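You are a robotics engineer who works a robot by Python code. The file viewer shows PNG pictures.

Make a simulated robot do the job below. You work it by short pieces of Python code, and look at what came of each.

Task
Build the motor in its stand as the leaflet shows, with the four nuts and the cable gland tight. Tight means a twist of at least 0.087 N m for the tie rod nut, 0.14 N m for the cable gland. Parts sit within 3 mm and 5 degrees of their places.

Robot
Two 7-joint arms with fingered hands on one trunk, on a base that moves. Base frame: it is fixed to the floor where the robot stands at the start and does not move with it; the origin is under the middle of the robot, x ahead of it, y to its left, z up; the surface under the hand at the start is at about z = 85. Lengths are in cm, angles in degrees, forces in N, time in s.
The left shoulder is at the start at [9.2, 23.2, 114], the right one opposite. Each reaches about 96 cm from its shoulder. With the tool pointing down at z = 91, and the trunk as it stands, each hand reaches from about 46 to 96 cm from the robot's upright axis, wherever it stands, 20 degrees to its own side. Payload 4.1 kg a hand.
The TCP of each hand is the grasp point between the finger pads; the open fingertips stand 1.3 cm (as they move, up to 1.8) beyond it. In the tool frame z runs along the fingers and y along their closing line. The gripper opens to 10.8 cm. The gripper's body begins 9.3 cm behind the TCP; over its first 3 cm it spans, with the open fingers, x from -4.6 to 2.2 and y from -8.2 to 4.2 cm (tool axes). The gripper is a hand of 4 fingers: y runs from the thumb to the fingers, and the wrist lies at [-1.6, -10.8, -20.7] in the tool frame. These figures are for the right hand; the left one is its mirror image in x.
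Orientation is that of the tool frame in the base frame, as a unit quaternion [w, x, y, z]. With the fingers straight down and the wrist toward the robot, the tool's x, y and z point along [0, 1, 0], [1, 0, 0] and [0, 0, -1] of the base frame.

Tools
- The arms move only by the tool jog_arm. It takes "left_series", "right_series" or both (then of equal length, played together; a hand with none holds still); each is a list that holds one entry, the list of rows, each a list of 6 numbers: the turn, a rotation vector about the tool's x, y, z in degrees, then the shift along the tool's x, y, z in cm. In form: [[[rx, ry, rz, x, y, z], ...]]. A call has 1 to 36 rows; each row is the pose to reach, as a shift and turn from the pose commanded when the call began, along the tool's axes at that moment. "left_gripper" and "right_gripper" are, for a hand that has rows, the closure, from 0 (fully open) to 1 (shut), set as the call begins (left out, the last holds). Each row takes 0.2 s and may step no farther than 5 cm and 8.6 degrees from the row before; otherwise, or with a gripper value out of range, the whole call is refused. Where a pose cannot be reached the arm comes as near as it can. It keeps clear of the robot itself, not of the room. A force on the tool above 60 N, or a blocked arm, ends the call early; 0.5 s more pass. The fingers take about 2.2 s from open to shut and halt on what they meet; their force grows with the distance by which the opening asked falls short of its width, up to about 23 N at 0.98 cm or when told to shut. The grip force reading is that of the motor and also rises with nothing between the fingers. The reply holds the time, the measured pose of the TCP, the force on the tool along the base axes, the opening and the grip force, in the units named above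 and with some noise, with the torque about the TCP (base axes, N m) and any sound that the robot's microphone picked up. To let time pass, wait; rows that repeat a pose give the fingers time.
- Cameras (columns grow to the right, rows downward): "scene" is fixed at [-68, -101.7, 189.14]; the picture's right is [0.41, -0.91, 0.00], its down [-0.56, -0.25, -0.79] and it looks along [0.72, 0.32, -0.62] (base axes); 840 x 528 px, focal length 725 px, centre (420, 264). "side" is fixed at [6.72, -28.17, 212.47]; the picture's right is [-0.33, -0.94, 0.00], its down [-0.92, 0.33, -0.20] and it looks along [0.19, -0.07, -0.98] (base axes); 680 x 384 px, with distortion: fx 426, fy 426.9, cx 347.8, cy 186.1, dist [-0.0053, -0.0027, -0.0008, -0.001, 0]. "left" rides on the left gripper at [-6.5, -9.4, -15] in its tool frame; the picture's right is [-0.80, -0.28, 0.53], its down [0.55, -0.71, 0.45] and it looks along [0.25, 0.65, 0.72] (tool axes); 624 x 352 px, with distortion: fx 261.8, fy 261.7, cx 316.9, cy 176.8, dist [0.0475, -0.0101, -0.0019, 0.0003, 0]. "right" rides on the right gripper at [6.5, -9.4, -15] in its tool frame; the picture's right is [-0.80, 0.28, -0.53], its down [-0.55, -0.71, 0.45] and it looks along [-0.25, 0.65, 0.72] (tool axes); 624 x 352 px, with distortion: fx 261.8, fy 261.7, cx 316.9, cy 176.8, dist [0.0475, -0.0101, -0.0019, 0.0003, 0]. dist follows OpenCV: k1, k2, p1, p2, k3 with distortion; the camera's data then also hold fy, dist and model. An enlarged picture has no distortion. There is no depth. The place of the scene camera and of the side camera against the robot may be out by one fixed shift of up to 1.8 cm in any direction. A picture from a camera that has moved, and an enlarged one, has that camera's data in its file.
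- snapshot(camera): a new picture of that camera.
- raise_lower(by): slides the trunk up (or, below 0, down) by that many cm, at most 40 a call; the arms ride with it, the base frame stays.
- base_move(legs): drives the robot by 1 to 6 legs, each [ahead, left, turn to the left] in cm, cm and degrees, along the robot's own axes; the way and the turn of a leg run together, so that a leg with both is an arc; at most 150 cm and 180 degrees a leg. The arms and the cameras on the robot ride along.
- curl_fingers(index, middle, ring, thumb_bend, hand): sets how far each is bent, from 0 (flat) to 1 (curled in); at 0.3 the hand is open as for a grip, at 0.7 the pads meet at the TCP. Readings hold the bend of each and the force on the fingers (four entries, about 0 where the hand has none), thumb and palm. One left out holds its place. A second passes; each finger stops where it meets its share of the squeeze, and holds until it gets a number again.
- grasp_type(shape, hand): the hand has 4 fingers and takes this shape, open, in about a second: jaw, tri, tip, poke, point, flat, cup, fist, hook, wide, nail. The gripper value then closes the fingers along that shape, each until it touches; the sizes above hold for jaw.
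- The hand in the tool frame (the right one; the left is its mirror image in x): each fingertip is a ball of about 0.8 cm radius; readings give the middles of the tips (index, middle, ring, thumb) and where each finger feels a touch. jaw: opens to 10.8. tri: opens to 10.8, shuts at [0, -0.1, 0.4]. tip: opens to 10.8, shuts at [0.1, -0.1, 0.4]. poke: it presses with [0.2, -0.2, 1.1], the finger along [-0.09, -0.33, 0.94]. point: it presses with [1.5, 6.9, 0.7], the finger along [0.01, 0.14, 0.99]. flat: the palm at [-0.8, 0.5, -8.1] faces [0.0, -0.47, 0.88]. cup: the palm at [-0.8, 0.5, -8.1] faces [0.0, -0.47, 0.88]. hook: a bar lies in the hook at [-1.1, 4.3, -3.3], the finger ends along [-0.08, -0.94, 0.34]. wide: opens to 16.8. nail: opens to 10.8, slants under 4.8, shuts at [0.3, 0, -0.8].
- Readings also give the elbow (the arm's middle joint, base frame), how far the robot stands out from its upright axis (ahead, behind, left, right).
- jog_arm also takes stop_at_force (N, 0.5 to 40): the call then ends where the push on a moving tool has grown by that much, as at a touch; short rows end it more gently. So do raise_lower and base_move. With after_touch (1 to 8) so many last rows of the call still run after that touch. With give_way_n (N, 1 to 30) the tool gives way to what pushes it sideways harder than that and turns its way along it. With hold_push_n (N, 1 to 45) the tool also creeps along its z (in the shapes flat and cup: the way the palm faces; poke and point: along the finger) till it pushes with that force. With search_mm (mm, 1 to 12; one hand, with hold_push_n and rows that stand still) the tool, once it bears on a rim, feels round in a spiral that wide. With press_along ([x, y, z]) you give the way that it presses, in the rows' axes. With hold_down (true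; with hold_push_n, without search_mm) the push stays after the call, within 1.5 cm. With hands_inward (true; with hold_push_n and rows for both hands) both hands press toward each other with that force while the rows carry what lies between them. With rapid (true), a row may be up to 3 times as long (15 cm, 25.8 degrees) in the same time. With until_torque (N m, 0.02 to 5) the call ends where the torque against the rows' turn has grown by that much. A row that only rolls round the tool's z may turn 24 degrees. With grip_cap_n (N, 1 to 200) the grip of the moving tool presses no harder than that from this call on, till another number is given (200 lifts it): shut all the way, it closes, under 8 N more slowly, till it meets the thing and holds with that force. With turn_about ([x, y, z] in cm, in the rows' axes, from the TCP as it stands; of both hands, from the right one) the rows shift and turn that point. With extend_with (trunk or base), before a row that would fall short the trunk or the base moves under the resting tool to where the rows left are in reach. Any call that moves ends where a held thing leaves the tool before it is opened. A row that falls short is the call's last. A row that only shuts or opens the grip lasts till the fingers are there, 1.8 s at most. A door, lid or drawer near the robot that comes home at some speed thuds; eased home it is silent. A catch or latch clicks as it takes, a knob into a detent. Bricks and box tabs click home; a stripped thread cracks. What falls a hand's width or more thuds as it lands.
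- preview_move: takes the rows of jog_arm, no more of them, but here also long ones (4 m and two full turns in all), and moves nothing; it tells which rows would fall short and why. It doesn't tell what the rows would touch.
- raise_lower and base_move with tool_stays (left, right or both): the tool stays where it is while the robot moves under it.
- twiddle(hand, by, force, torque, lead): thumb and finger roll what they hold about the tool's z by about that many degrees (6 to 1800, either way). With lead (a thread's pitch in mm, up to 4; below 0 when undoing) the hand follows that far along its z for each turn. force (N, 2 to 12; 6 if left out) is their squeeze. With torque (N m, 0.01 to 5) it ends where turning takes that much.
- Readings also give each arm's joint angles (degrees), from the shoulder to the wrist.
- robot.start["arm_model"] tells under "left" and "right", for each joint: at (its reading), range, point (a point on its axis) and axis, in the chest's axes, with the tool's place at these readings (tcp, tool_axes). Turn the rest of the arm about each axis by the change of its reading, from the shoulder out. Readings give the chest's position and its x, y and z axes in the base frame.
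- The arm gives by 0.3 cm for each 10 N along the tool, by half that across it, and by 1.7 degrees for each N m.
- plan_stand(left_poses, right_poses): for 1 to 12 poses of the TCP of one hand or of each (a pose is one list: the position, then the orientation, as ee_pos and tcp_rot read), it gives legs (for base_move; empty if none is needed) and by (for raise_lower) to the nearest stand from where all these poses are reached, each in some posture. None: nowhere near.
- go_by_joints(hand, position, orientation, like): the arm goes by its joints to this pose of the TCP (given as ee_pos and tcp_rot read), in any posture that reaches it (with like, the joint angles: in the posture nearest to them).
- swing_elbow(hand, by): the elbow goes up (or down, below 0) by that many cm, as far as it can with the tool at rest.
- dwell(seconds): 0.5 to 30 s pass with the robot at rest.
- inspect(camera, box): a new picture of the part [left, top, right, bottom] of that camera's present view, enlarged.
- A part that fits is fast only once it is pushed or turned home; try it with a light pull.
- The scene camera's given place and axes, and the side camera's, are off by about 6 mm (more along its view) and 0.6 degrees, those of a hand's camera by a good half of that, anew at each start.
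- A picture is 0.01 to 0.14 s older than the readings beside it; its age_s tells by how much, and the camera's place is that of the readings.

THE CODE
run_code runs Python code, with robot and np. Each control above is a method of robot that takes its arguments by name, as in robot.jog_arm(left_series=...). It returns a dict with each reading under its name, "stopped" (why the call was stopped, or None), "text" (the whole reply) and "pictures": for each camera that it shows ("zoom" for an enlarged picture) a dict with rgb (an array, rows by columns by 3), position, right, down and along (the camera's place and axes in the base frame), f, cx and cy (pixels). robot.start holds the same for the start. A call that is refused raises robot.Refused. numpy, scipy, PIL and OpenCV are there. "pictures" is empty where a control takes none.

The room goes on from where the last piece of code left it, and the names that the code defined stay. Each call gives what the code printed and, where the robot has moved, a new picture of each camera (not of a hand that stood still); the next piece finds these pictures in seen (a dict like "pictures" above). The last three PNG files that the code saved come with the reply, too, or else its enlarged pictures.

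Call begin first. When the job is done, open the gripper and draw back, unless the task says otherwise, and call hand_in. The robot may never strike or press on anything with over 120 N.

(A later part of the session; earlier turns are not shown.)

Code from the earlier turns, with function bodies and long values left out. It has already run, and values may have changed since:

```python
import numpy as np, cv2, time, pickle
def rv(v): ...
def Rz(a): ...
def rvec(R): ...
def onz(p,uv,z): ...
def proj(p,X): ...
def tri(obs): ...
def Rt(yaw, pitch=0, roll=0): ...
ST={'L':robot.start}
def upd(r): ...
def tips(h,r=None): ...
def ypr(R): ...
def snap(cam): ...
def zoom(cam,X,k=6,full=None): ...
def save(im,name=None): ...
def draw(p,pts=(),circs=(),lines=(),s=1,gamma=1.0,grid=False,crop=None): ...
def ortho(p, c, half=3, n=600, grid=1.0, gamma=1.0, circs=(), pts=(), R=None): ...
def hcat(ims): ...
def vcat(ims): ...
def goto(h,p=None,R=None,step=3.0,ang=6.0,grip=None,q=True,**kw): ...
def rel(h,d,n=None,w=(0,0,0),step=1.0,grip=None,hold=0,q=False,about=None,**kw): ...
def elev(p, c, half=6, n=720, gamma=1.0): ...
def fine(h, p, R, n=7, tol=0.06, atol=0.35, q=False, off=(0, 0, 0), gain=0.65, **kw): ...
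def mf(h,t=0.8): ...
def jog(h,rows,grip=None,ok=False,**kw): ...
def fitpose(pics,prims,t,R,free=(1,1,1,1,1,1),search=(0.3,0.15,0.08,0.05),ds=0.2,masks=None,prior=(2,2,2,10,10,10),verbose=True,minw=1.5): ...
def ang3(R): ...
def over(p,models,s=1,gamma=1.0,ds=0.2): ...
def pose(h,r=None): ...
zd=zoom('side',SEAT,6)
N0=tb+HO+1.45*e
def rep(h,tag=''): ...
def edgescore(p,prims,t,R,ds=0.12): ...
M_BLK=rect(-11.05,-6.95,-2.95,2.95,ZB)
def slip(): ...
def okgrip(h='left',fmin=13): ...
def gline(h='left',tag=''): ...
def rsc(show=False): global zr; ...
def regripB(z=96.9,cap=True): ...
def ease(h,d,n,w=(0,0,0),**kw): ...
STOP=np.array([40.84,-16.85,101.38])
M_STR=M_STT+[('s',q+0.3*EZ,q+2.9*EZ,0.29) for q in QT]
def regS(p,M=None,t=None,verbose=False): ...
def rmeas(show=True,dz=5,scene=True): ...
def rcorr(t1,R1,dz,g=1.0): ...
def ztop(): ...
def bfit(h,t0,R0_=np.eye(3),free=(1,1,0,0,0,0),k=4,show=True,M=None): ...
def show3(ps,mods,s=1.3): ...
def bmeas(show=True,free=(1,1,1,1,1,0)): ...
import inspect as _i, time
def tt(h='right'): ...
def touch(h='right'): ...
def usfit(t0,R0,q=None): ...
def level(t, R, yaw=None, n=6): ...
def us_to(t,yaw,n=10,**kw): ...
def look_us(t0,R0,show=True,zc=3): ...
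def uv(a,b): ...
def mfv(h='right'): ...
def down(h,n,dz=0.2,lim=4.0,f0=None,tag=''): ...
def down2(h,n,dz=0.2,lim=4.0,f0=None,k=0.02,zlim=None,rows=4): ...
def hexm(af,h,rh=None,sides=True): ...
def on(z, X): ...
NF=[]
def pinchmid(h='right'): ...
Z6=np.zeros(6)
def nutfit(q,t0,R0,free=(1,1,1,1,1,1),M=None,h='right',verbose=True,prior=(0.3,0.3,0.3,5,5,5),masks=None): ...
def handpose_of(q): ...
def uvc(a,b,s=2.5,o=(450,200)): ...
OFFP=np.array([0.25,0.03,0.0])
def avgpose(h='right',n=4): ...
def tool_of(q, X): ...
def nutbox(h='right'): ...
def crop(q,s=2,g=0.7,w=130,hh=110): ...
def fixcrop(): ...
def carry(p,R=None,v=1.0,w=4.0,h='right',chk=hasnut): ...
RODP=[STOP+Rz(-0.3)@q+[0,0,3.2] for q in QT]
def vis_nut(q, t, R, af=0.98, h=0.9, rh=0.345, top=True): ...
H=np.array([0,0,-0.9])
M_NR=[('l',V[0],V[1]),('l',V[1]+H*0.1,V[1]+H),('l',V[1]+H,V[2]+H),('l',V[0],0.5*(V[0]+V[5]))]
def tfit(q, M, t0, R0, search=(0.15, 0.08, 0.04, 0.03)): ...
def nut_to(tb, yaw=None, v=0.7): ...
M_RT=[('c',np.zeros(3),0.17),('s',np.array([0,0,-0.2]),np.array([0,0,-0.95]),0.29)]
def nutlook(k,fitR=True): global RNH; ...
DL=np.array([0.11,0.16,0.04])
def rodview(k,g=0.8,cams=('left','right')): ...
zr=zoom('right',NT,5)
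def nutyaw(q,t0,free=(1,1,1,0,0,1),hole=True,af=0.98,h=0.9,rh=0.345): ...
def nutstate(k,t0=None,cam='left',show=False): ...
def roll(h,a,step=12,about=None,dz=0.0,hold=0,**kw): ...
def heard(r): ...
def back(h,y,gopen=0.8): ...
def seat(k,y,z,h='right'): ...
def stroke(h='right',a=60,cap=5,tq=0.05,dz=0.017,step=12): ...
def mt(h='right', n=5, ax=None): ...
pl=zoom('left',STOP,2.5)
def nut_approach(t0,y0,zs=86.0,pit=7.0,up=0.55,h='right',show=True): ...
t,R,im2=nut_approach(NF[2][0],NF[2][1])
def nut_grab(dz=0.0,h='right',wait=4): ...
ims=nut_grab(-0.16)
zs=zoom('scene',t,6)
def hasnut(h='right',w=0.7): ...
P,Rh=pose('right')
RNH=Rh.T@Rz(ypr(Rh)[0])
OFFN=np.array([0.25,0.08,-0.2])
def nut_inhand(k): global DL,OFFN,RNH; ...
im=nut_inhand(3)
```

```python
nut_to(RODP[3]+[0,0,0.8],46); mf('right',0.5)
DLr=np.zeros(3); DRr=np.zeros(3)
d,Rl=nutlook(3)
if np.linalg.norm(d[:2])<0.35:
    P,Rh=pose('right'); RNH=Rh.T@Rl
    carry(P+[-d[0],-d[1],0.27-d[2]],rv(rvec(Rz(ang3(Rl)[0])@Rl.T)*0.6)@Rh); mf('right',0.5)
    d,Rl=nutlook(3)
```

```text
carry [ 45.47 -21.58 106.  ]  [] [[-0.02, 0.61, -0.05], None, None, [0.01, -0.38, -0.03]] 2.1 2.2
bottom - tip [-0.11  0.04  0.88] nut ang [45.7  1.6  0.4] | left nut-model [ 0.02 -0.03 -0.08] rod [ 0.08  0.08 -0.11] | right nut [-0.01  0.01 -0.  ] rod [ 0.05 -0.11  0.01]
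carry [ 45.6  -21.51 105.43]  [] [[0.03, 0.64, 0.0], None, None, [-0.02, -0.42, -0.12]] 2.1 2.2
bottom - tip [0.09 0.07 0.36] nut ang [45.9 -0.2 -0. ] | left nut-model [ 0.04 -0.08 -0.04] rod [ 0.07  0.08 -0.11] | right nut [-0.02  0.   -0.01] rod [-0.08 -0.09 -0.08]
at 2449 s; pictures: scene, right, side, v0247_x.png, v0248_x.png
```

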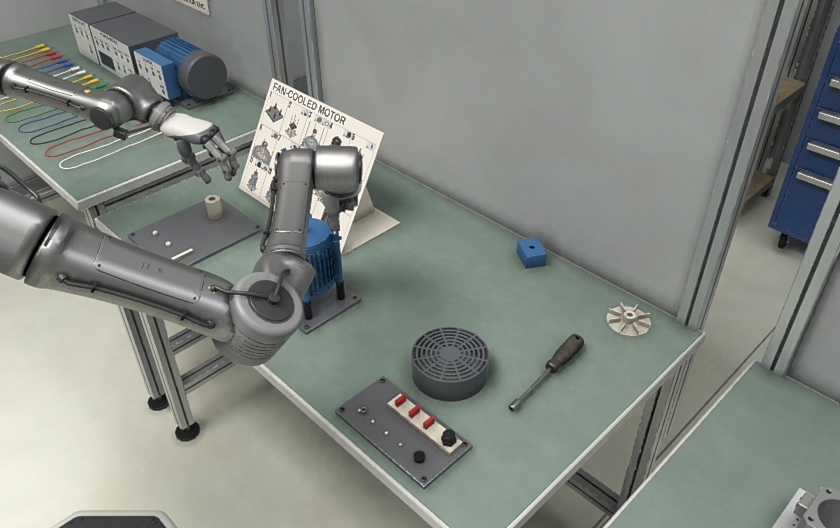

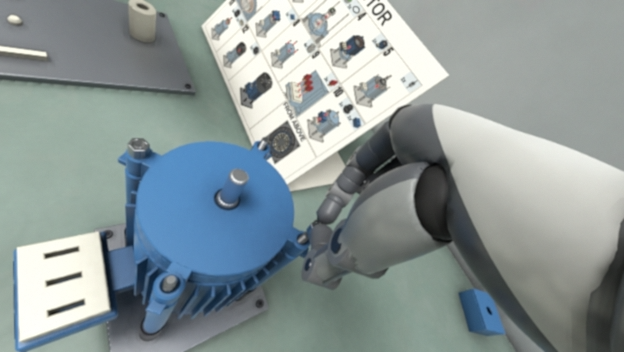

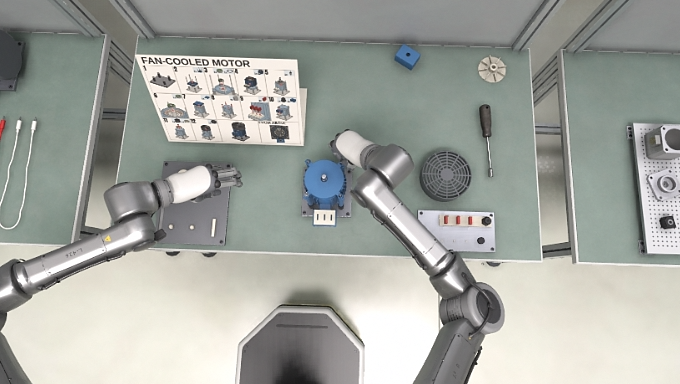

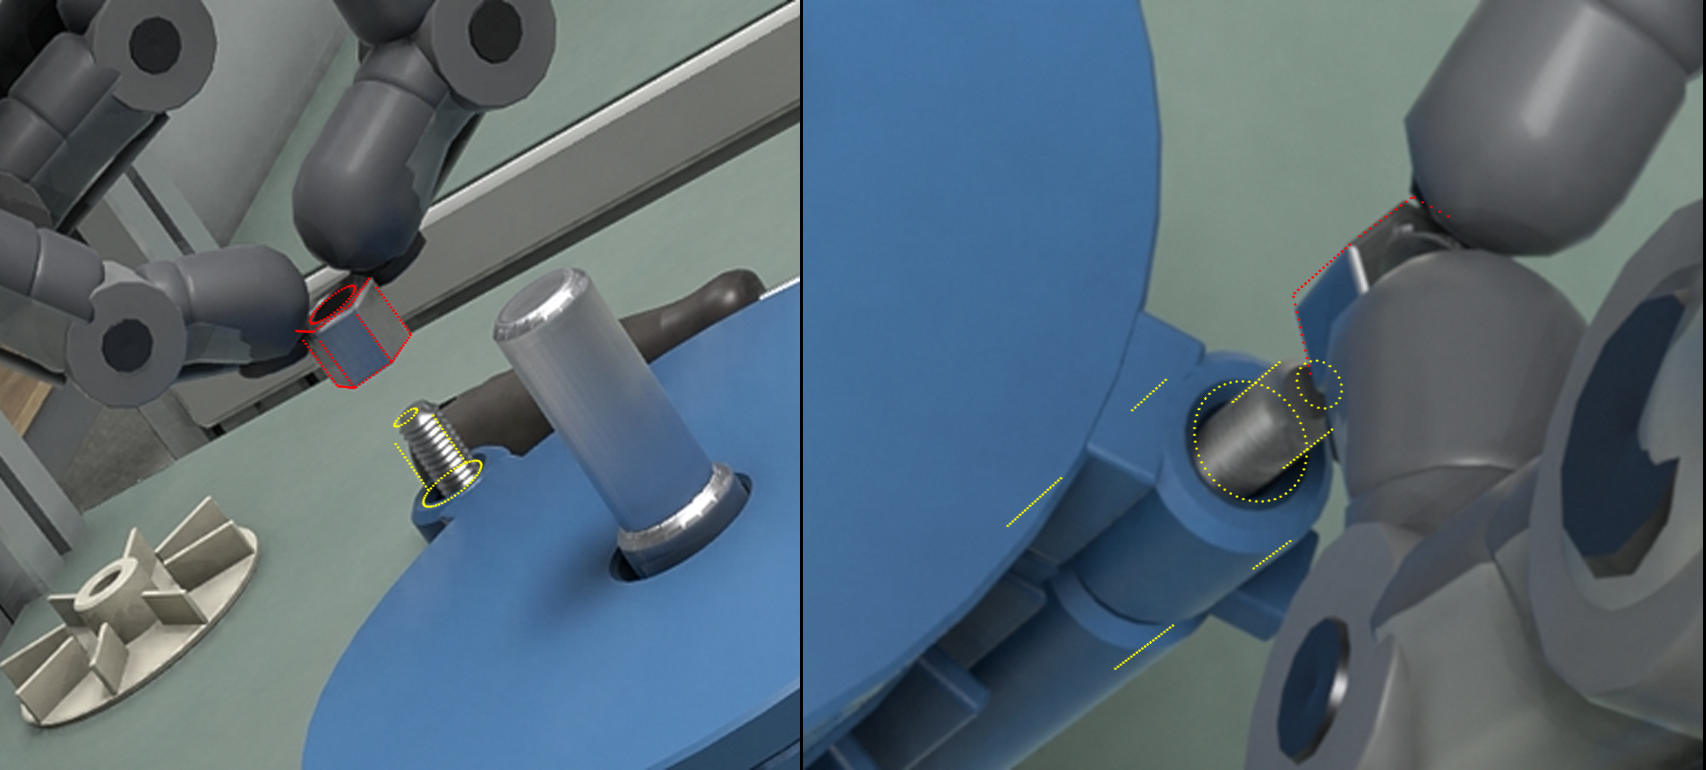

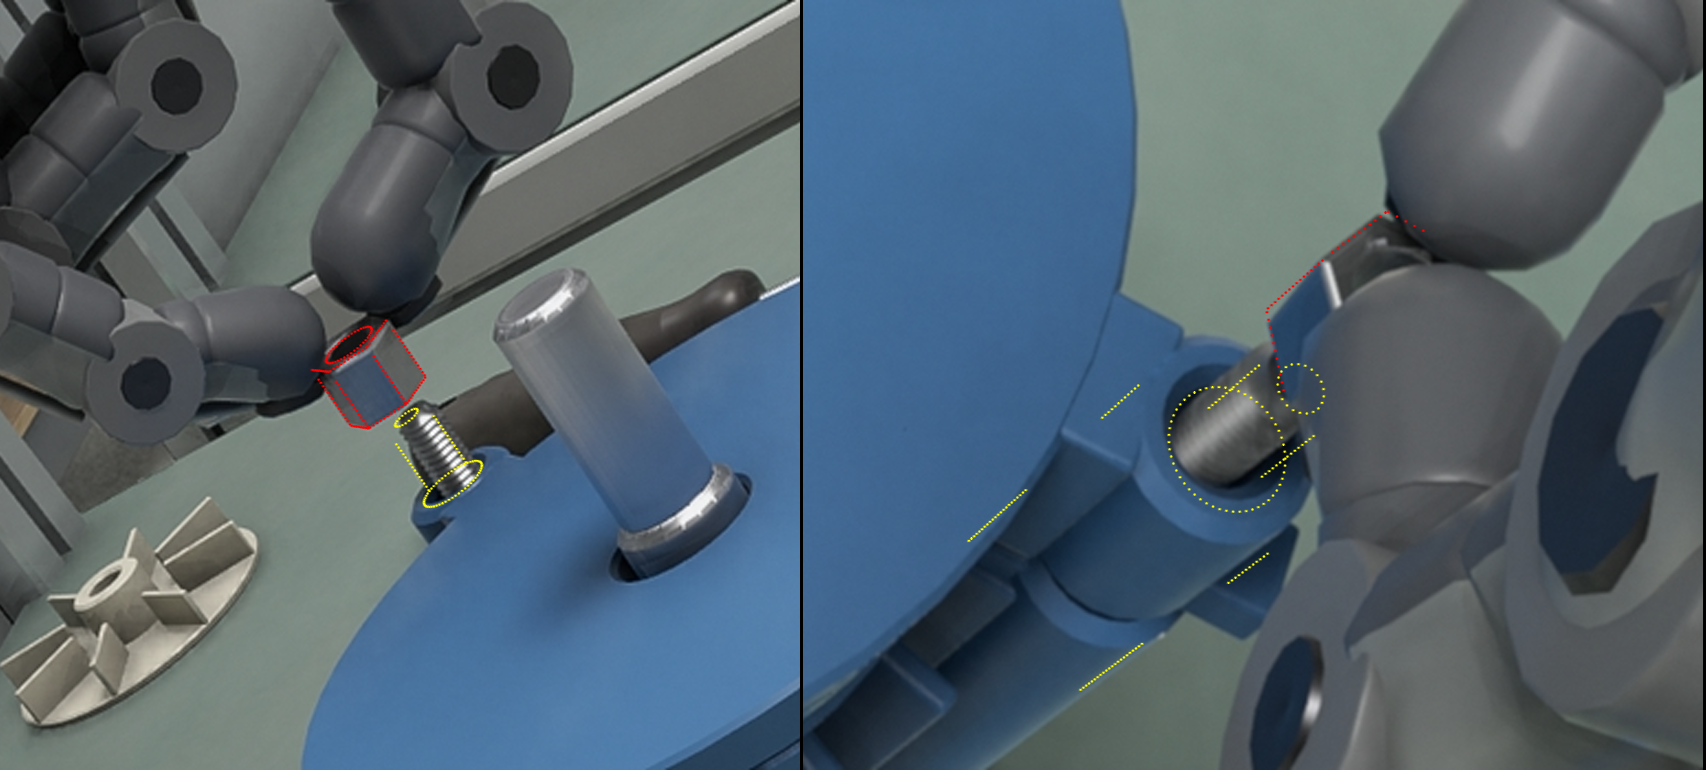

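```python
def gfit(q,M,t0,R,rad=0.3,st_=0.04,ds=0.06):
    t0=np.array(t0,float); ray=t0-q['position']; ray/=np.linalg.norm(ray); e1=np.cross(ray,[0,0,1.]); e1/=np.linalg.norm(e1); e2=np.cross(ray,e1)
    g=np.arange(-rad,rad+1e-6,st_); best=(-1,None)
    for a in g:
        for b in g:
            t=t0+a*e1+b*e2; s=edgescore(q,M,t,R,ds=ds)
            if s>best[0]: best=(s,t)
    return tfit(q,M,best[1],R,search=(0.04,0.03))
t_=time.time(); zl=zoom('left',RODP[3],6); print(edgescore(zl,M_RT,RODP[3],np.eye(3),ds=0.06),time.time()-t_); t_=time.time()
for i in range(20): edgescore(zl,M_RT,RODP[3],np.eye(3),ds=0.06)
print((time.time()-t_)/20)
```

```text
4.769323 1.45747971534729
0.005378437042236328
at 2449 s; pictures: 4651_zoom.png
```

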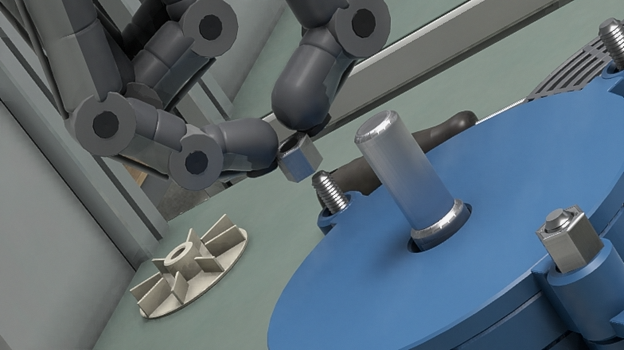

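```python
def elev2(q,c,half,n,lines=(),gamma=0.8):
    q2=dict(q); im=elev(q,c,half,n,gamma=gamma).copy(); c=np.array(c,float); d=q['position']-c; d[2]=0; d/=np.linalg.norm(d); up=np.array([0,0,1.]); left=np.cross(d,up); s=n/(2*half)
    def P2(X):
        r=X-q['position']; Y=q['position']+r*(((c-q['position'])@d)/(r@d)); return (int(round((n-1)/2-(Y-c)@left*s)),int(round((n-1)/2-(Y[2]-c[2])*s)))
    for a,b,col in lines: cv2.line(im,P2(a),P2(b),col,1,cv2.LINE_AA)
    return im,-left
def nutlook2(k):
    P,Rh=pose('right'); t=P+Rh@OFFN; R=Rh@RNH
    zl=zoom('left',RODP[k]+[0,0,0.3],6); zr=zoom('right',RODP[k]+[0,0,-0.3],6)
    Mv=vis_nut(zl,t,R)+[('c',np.zeros(3),0.345)]
    tl=tfit(zl,Mv,t+DL,R,search=(0.25,0.12,0.06,0.03)); tl,Rl=nutfit(zl,tl,R,M=Mv,prior=(0.1,0.1,0.1,5,5,5),verbose=False)
    tr=tfit(zr,M_NR,t,Rl,search=(0.08,0.04,0.03)); ims=[]; U=[]
    for q,tn_ in ((zl,tl),(zr,tr)):
        bot=tn_+Rl@H; d=q['position']-bot; d[2]=0; d/=np.linalg.norm(d); l=np.cross(d,[0,0,1.])
        L=[(bot+s*l,bot+s*l+[0,0,-2.0],(255,0,0)) for s in (-0.29,0.29)]
        L+=[(tn_+Rl@m[1],tn_+Rl@m[2],(0,255,0)) for m in (Mv if q is zl else M_NR) if m[0]=='l']
        im,u=elev2(q,bot+[0,0,-0.4],1.5,600,L); ims.append(im); U.append(u[:2])
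    print('nut ang',np.round(ang3(Rl),1),'bottom z by hand',round((t+R@H)[2],2),'picture right =',np.round(U,2))
    save(hcat(ims)); return np.array(U),Rl
UU,Rl=nutlook2(3)
```

```text
nut ang [46.1 -0.3  0.1] bottom z by hand 104.76 picture right = [[-0.88 -0.48]
 [ 0.29 -0.96]]
at 2449 s; pictures: v0249_x.png
```

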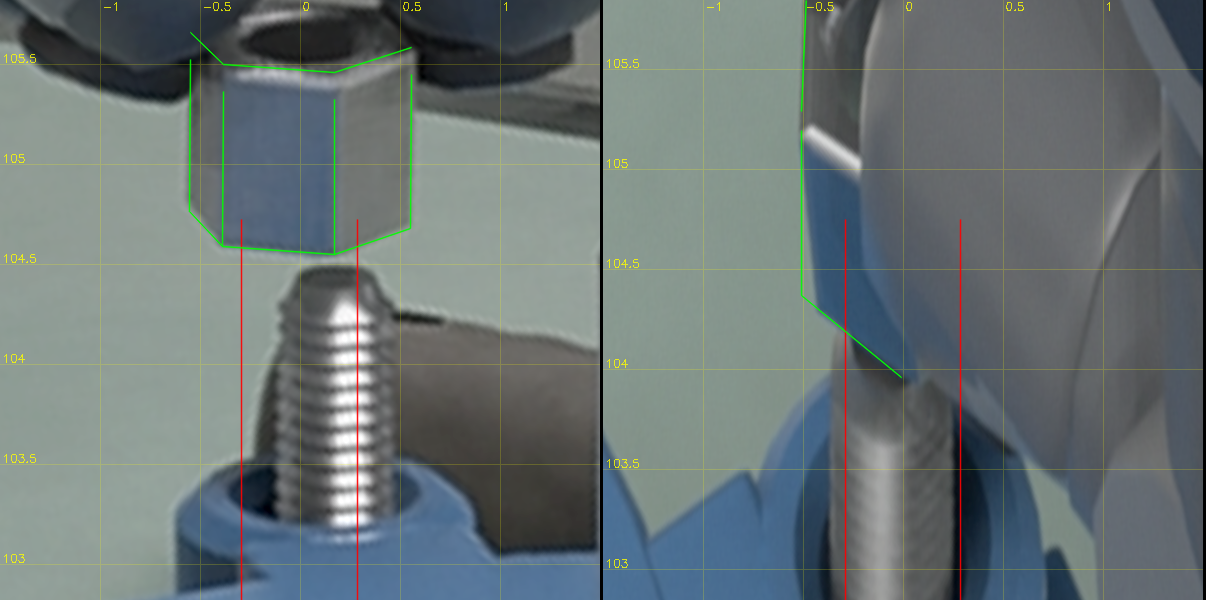

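```python
def nudge(a,b,dz=0.0,h='right'):
    m=np.linalg.solve(UU,[a,b]); P,Rh=pose(h); row=np.r_[0,0,0,Rh.T@np.r_[m,dz]]
    r=jog(h,[row*0.5,row,row,row],ok=True); print('moved',np.round(m,2),np.round(pose(h)[0]-P,2))
nudge(0.18,-0.09,-0.12); UU,Rl=nutlook2(3)
```

```text
moved [-0.22  0.03] [-0.15  0.1  -0.02]
nut ang [46.   0.3  1.4] bottom z by hand 104.74 picture right = [[-0.88 -0.48]
 [ 0.29 -0.96]]
at 2451 s; pictures: scene, side, v0250_x.png
```

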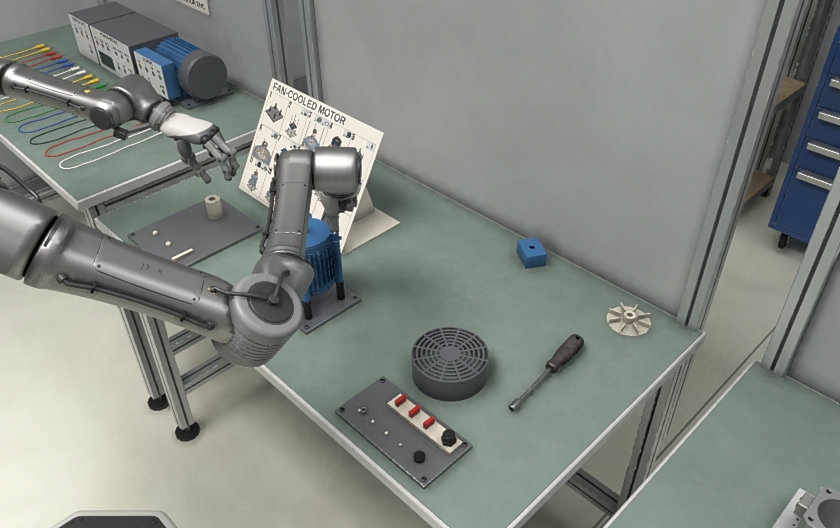

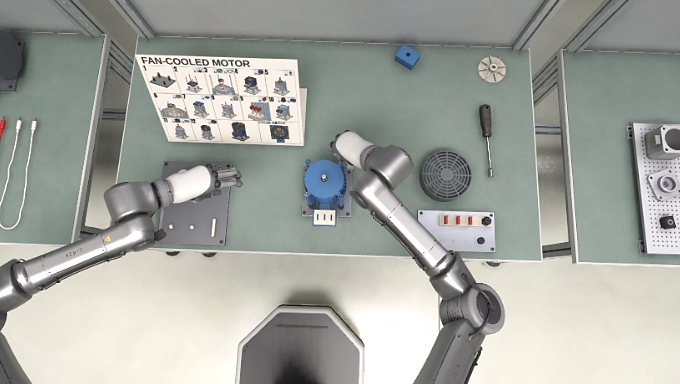

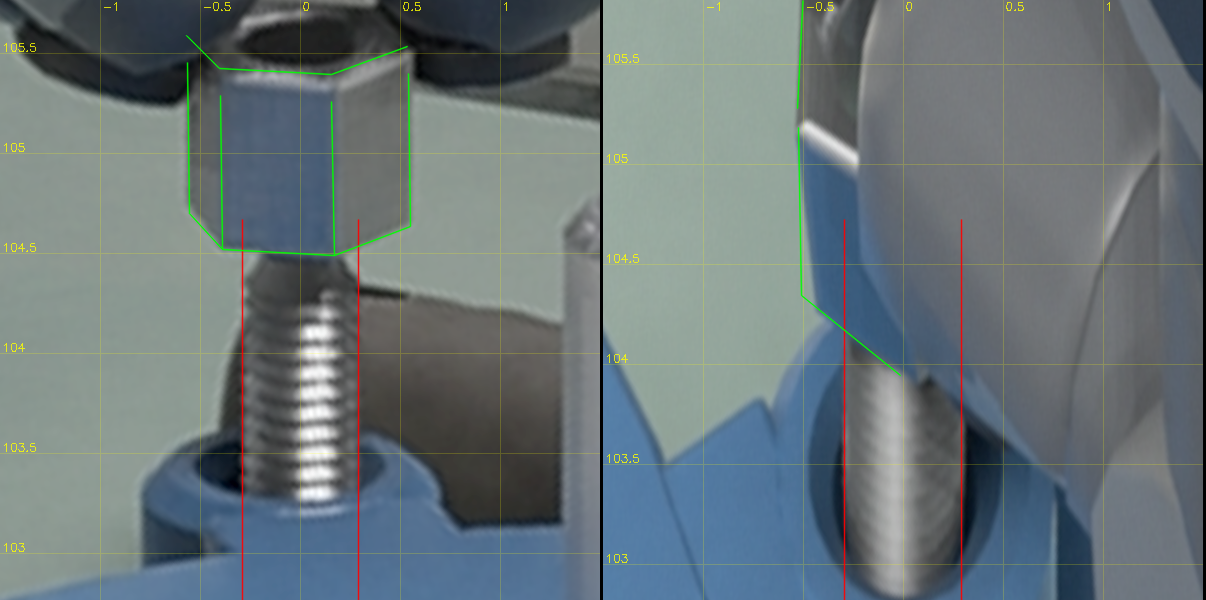

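```python
mf('right',1); f0=mfv()
down2('right',12,0.1,3,f0,k=0.0,zlim=1.2)
print(touch()); save(rodview(3))
```

```text
[ 45.41 -21.62 105.25] dF [-0.  -0.2 -0.2] T [-0.04  0.02 -0.01] [2.3, 0.0, 0.0, 0.0, 2.3]  []
[ 45.31 -21.53 105.31] dF [ 0.  -0.6  0.3] T [0.02 0.02 0.01] [0.0, 0.0, 0.1, 0.0, 0.0] stopped in row 3 (right hand): the held thing left the tool; the commanded pose is now the measured one ['heard: thud']
[ 45.47 -21.47 105.11] dF [ 0.  -0.1 -0.2] T [-0.04  0.    0.  ] [0.0, 0.0, 0.1, 0.0, 0.1]  []
[ 45.41 -21.47 104.96] dF [-0.3  0.1  0.2] T [0.01 0.03 0.  ] [0.0, 0.1, 0.0, 0.0, 0.0]  []
[ 45.4  -21.43 104.94] dF [-0.4  0.3  0.2] T [0.01 0.03 0.04] [0.0, 0.0, 0.1, 0.0, 0.0]  []
[ 45.44 -21.62 104.92] dF [-0.2 -0.2 -0. ] T [-0.    0.03 -0.04] [0.0, 0.0, 0.1, 0.0, 0.0]  []
[ 45.28 -21.61 104.84] dF [ 0.2 -0.1  0.3] T [ 0.    0.05 -0.01] [0.1, 0.1, 0.0, 0.0, 0.0]  []
[ 45.4  -21.67 104.66] dF [-0.2  0.1  0.1] T [-0.04  0.   -0.03] [0.1, 0.1, 0.0, 0.1, 0.0]  []
[ 45.31 -21.65 104.52] dF [-0.   0.1  0.5] T [-0.04  0.01 -0.04] [0.1, 0.0, 0.0, 0.0, 0.1]  []
[ 45.37 -21.54 104.63] dF [0.7 0.6 2.1] T [ 0.   -0.01  0.  ] [2.3, 0.0, 0.0, 0.1, 0.1]  []
[[0.28, 0.34, 0.15], None, None, None]
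at 2462 s; pictures: scene, right, side, v0251_x.png
```

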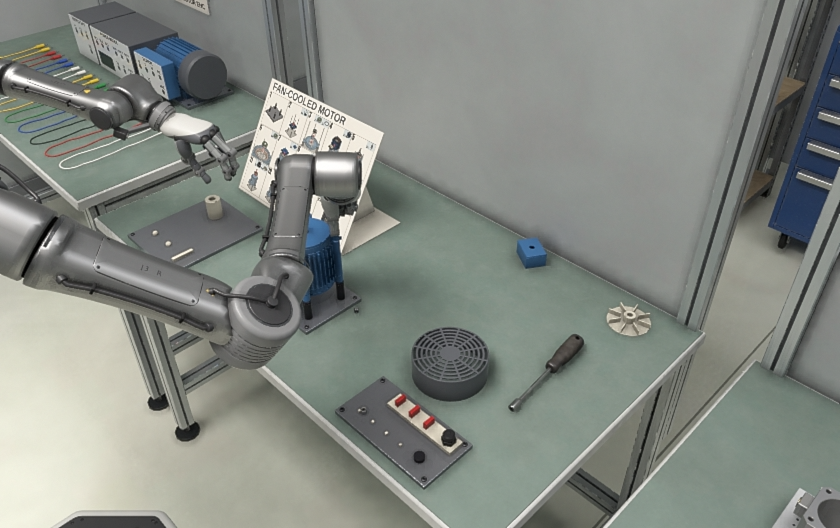

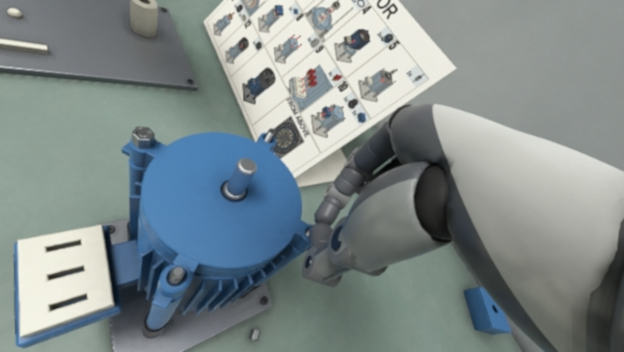

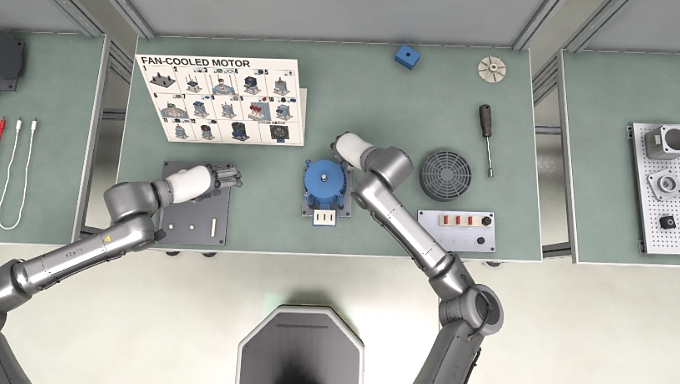

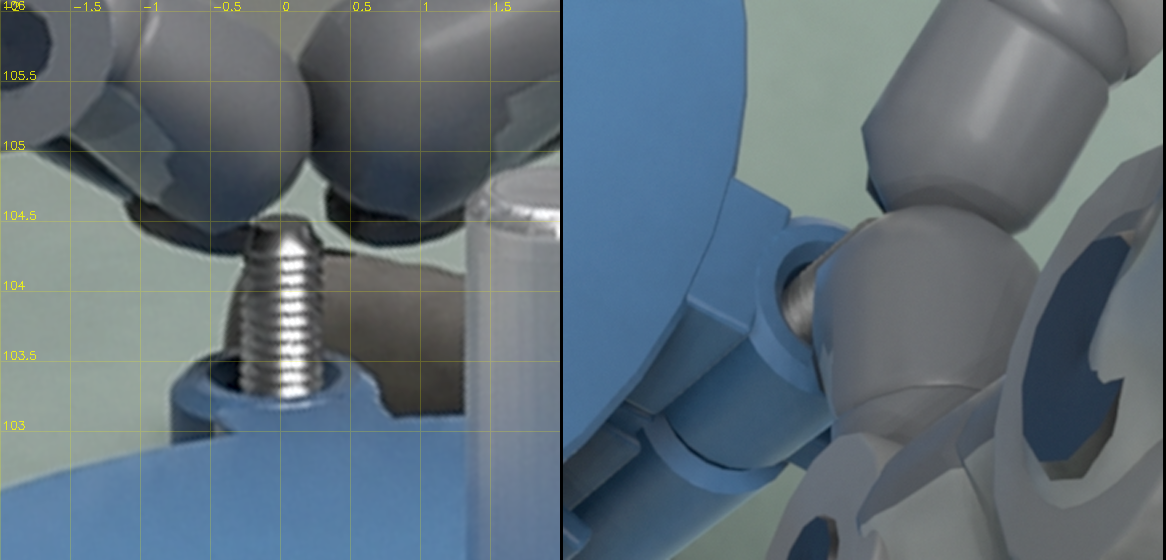

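```python
r=jog('right',[Z6]*2,grip=0.8,ok=True); rel('right',(0,0,4),step=1.2,q=True)
s_=snap('right'); 
goto('right',np.array([47,-33,106.]),Rt(60,0),step=2)
s2=snap('scene'); N0=onz(s2,(356,310),85.6); print(N0)
zr=zoom('right',N0,6); zs=zoom('scene',N0,6); zd=zoom('side',N0,6)
save(vcat([hcat([draw(zr,s=1.5),ortho(zr,N0,3,525)]),hcat([draw(zs),draw(zd)])]))
```

```text
Traceback (most recent call last):
  File "code308", line 4, in <module>
    s2=snap('scene'); N0=onz(s2,(356,310),85.6); print(N0)
                         ~~~^^^^^^^^^^^^^^^^^^^
TypeError: 'numpy.ndarray' object is not callable
at 2466 s; pictures: scene, right, side
```

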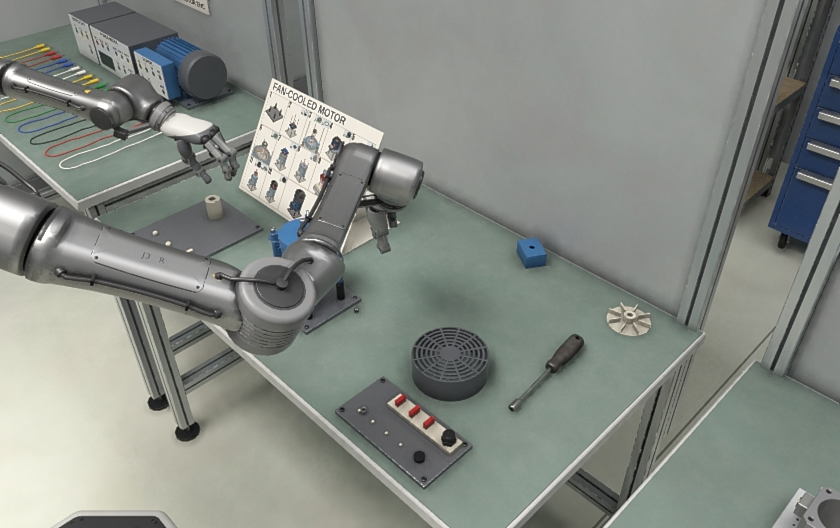

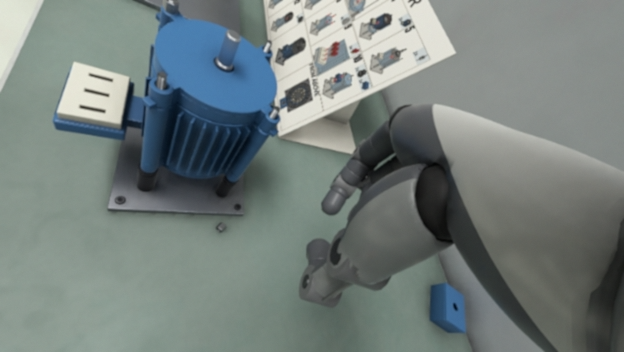

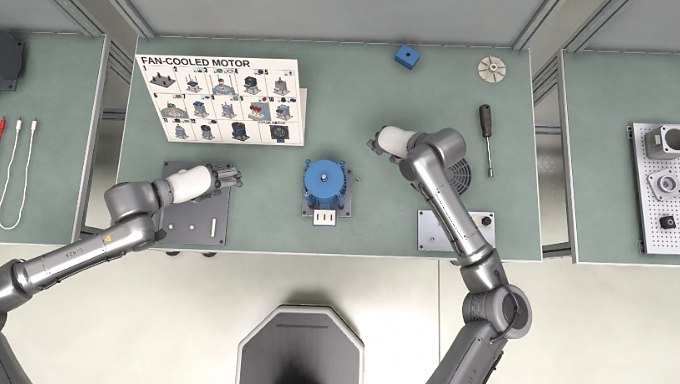

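```python
import dis, types
G=globals()
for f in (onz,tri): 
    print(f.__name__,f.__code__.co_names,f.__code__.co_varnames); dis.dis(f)
print(s2.keys(), s_.keys(), s_.get('dist'))
used={}
def names(co):
    out=set(i.argval for i in dis.get_instructions(co) if i.opname=='LOAD_GLOBAL')
    for k in co.co_consts:
        if isinstance(k,types.CodeType): out|=names(k)
    return out
for n,f in list(G.items()):
    if isinstance(f,types.FunctionType) and f.__code__.co_filename.startswith('code'):
        for u in names(f.__code__):
            if u in G and not callable(G[u]) and not isinstance(G[u],types.ModuleType): used.setdefault(u,[]).append(n)
print({k:v[:6] for k,v in used.items()})
```

```text
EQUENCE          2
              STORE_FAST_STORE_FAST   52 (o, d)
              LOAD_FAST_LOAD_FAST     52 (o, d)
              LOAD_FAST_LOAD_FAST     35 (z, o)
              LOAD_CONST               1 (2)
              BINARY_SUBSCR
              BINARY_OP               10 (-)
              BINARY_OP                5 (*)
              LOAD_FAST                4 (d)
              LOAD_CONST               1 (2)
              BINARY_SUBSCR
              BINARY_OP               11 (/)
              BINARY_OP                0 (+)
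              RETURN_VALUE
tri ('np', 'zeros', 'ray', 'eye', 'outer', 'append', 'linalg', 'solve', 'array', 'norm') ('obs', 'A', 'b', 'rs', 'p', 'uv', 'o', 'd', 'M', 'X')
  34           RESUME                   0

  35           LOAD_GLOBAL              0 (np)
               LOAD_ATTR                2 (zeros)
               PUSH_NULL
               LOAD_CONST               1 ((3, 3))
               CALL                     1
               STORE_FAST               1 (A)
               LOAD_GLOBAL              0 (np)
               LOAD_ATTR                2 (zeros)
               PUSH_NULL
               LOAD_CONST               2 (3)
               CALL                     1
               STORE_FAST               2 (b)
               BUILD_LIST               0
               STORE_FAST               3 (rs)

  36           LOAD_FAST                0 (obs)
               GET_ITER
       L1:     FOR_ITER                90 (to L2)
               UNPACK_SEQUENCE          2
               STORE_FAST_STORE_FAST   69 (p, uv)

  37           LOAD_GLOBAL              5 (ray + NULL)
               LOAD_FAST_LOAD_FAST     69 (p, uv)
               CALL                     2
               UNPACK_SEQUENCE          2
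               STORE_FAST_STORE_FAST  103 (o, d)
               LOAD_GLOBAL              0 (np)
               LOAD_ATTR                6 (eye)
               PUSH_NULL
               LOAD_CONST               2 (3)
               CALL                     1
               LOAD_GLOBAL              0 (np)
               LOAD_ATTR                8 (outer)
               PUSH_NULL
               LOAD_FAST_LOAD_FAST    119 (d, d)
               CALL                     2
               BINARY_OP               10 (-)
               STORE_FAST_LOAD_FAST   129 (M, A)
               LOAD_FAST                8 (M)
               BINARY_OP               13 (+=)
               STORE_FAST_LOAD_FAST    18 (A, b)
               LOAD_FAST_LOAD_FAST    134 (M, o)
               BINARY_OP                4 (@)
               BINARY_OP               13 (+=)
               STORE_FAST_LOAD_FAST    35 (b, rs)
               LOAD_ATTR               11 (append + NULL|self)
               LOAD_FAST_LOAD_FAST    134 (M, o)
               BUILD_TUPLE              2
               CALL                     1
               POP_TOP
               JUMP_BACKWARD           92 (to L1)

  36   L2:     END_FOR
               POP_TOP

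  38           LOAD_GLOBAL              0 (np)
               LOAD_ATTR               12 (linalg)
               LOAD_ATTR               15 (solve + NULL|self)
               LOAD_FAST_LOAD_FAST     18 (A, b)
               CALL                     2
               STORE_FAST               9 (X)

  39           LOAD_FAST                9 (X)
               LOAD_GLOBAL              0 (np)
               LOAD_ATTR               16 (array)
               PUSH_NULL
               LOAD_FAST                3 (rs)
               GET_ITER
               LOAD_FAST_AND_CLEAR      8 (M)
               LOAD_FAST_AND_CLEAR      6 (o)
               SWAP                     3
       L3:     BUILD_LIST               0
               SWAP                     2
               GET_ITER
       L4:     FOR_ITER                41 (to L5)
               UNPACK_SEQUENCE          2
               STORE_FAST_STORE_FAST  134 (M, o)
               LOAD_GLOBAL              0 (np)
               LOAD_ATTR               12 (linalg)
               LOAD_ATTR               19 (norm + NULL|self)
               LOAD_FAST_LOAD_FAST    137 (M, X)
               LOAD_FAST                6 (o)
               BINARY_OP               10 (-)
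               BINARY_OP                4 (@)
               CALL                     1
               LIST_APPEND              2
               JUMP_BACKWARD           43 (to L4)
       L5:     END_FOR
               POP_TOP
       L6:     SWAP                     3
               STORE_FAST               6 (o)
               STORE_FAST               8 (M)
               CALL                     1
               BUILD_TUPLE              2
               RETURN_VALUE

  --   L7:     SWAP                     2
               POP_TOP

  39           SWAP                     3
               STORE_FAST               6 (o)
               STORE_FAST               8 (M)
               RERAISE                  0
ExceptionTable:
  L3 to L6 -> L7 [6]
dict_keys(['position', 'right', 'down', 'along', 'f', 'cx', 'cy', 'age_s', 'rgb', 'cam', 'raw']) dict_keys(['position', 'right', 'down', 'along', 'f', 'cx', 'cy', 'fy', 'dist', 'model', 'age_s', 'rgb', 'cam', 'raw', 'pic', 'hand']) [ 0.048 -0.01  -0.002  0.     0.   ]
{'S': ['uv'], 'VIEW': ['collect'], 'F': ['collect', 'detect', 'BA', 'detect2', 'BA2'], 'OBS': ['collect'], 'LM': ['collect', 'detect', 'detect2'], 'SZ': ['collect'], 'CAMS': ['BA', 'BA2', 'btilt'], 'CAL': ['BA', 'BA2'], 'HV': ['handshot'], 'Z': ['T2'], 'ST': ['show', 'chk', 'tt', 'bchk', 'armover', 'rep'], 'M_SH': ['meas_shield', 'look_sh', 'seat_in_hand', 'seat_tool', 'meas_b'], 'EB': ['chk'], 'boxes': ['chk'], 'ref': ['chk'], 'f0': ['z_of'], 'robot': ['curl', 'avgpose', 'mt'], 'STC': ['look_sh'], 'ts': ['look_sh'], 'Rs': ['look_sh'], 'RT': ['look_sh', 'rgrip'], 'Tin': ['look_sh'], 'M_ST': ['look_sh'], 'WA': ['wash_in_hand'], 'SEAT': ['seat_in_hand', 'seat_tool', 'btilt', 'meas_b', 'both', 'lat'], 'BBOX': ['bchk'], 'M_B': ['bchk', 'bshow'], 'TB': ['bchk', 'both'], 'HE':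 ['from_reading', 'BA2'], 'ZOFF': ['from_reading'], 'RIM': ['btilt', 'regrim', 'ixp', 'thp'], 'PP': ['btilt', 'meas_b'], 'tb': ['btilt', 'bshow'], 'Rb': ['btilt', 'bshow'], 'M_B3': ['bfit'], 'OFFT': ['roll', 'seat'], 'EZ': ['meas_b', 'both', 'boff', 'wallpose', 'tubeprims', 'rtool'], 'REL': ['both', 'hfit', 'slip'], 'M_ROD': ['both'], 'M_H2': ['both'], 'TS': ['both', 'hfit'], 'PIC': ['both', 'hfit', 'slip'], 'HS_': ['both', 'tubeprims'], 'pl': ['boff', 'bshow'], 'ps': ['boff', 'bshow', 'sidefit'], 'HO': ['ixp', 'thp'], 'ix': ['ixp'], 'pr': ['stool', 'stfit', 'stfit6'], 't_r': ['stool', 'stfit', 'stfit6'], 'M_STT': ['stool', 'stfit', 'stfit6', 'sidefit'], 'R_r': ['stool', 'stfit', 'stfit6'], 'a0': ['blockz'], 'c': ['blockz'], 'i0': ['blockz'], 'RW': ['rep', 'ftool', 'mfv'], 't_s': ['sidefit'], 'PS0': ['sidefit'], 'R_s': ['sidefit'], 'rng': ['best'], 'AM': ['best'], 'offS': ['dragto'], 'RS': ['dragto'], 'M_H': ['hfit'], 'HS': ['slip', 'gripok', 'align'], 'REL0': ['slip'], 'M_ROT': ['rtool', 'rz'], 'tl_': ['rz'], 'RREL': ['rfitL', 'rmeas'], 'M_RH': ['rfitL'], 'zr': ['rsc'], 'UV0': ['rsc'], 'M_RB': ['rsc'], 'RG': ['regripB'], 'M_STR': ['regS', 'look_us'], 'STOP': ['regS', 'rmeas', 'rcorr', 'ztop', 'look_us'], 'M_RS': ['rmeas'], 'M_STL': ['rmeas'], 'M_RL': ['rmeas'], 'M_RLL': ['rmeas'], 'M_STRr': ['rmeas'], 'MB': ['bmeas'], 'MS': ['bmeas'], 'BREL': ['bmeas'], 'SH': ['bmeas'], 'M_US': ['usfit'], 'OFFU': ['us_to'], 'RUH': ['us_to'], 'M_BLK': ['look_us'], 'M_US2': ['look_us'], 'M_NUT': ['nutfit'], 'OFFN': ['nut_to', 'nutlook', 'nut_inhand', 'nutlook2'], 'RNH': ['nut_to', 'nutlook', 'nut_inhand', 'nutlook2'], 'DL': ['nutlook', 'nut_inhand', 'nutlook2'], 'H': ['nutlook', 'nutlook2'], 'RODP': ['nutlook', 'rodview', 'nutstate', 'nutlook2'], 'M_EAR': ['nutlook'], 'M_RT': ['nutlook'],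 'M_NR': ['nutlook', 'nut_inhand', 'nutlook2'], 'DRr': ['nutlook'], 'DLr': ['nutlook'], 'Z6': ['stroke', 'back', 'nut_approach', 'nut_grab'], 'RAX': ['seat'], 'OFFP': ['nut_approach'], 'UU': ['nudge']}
at 2466 s; pictures: none, as the robot has not moved
```

```python
def ray(p,uv_):
    u,v=float(uv_[0]),float(uv_[1]); fy=p.get('fy',p['f']) or p['f']
    if p.get('dist') is not None and np.any(p['dist']):
        K=np.array([[p['f'],0,p['cx']],[0,fy,p['cy']],[0,0,1.]]); x,y=cv2.undistortPoints(np.array([[[u,v]]]),K,np.array(p['dist'],float))[0,0]
    else: x,y=(u-p['cx'])/p['f'],(v-p['cy'])/fy
    d=np.array(p['along'])+x*np.array(p['right'])+y*np.array(p['down']); return np.array(p['position'],float),d/np.linalg.norm(d)
s_=snap('right'); X_=np.array([44,-26,85.6]); print(onz(s_,proj(s_,X_),85.6), onz(s2,proj(s2,X_),85.6))
N0=onz(s_,(221,228),85.7); print(N0,onz(s2,(356,310),85.7))
zr=zoom('right',N0,6); zs=zoom('scene',N0,6); zd=zoom('side',N0,6)
save(vcat([hcat([draw(zr,s=1.5),ortho(zr,N0,3,525)]),hcat([draw(zs),draw(zd)])]))
```

```text
[ 44.  -26.   85.6] [ 44.  -26.   85.6]
[ 45.207 -26.315  85.7  ] [ 45.096 -26.237  85.7  ]
at 2466 s; pictures: v0252_x.png
```

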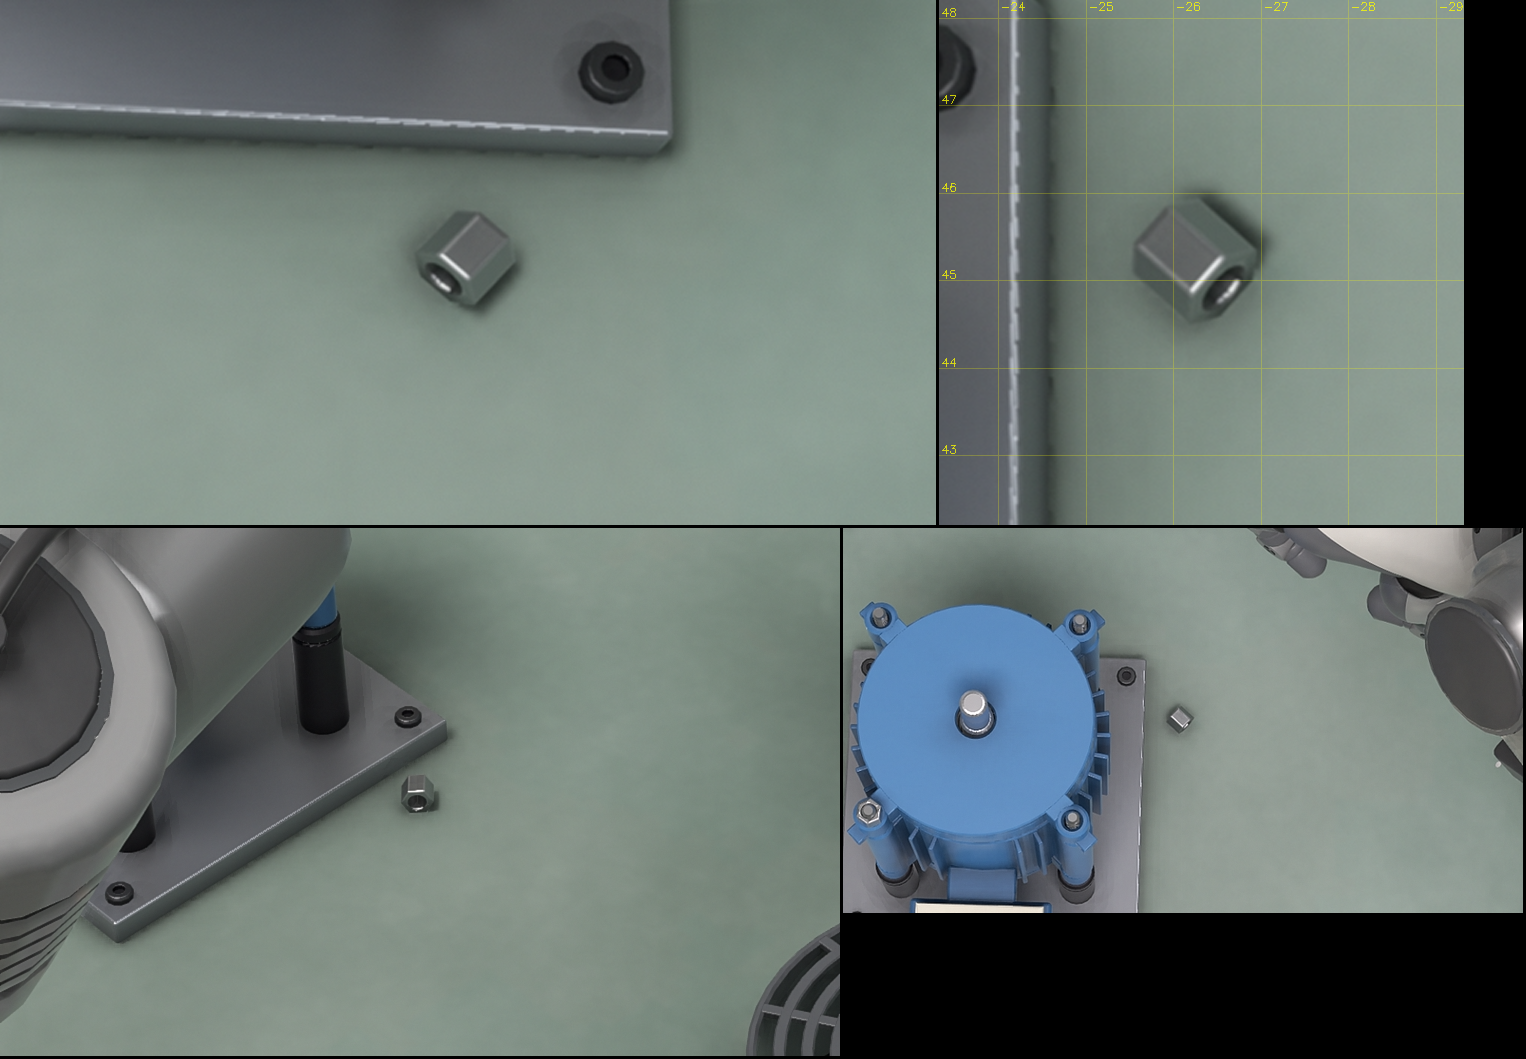

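```python
upd(robot.grasp_type(shape='poke',hand='right')); tt()
TI=np.array(ST['L']['right_fingertips'][0]); Rg=Rt(75,28)
def tipto(X,R=None,h='right',i=0,**kw):
    R=pose(h)[1] if R is None else R; return goto(h,np.array(X,float)-R@np.array(ST['L'][h+'_fingertips'][i]),R,**kw)
tipto([44,-33,98],Rg,step=2.5); tipto([43.5,-29,90],Rg,step=1.5,stop_at_force=6); rep('right')
print(ST['L']['right_joint angles'],ST['L']['right_elbow'])
tipto([43.4,-26,88],Rg,step=1,stop_at_force=4); rep('right'); print(tips('right')[0])
zr=zoom('right',N0,3); zs=zoom('scene',N0+[0,0,4],3); zd=zoom('side',N0,4)
save(vcat([hcat([draw(zr,s=1.5),draw(zd,s=1.3)]),draw(zs)]))
```

```text
poke 0.04 [[0.16, 0.31, 0.41], [-1.0, -0.43, -4.85], [-2.72, -0.61, -5.62], [0.56, -0.25, -4.15]] [0.7, 0.91, 0.93, 1.0]
 R [ 43.99 -29.25  90.07] [75.1 27.7 -0.3] F [ 0.4  0.4 -0.6] T [ 0.03  0.   -0.01] ff [0.0, 0.0, 0.0, 0.1, 0.0, 0.1] w 0.04 t 2473.8 
[35.8, 30.9, -20.1, 50.6, 106.2, -69.1, -90.6] [-8.41, -45.7, 117.11]
 R [ 43.62 -26.18  88.23] [74.8 27.9  0.4] F [-0.7 -0.6 -1. ] T [ 0.    0.02 -0.04] ff [0.0, 0.0, 0.0, 0.0, 0.0, 0.1] w 0.04 t 2475.7 
[ 43.352 -26.006  87.943]
at 2476 s; pictures: scene, right, side, v0253_x.png
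```

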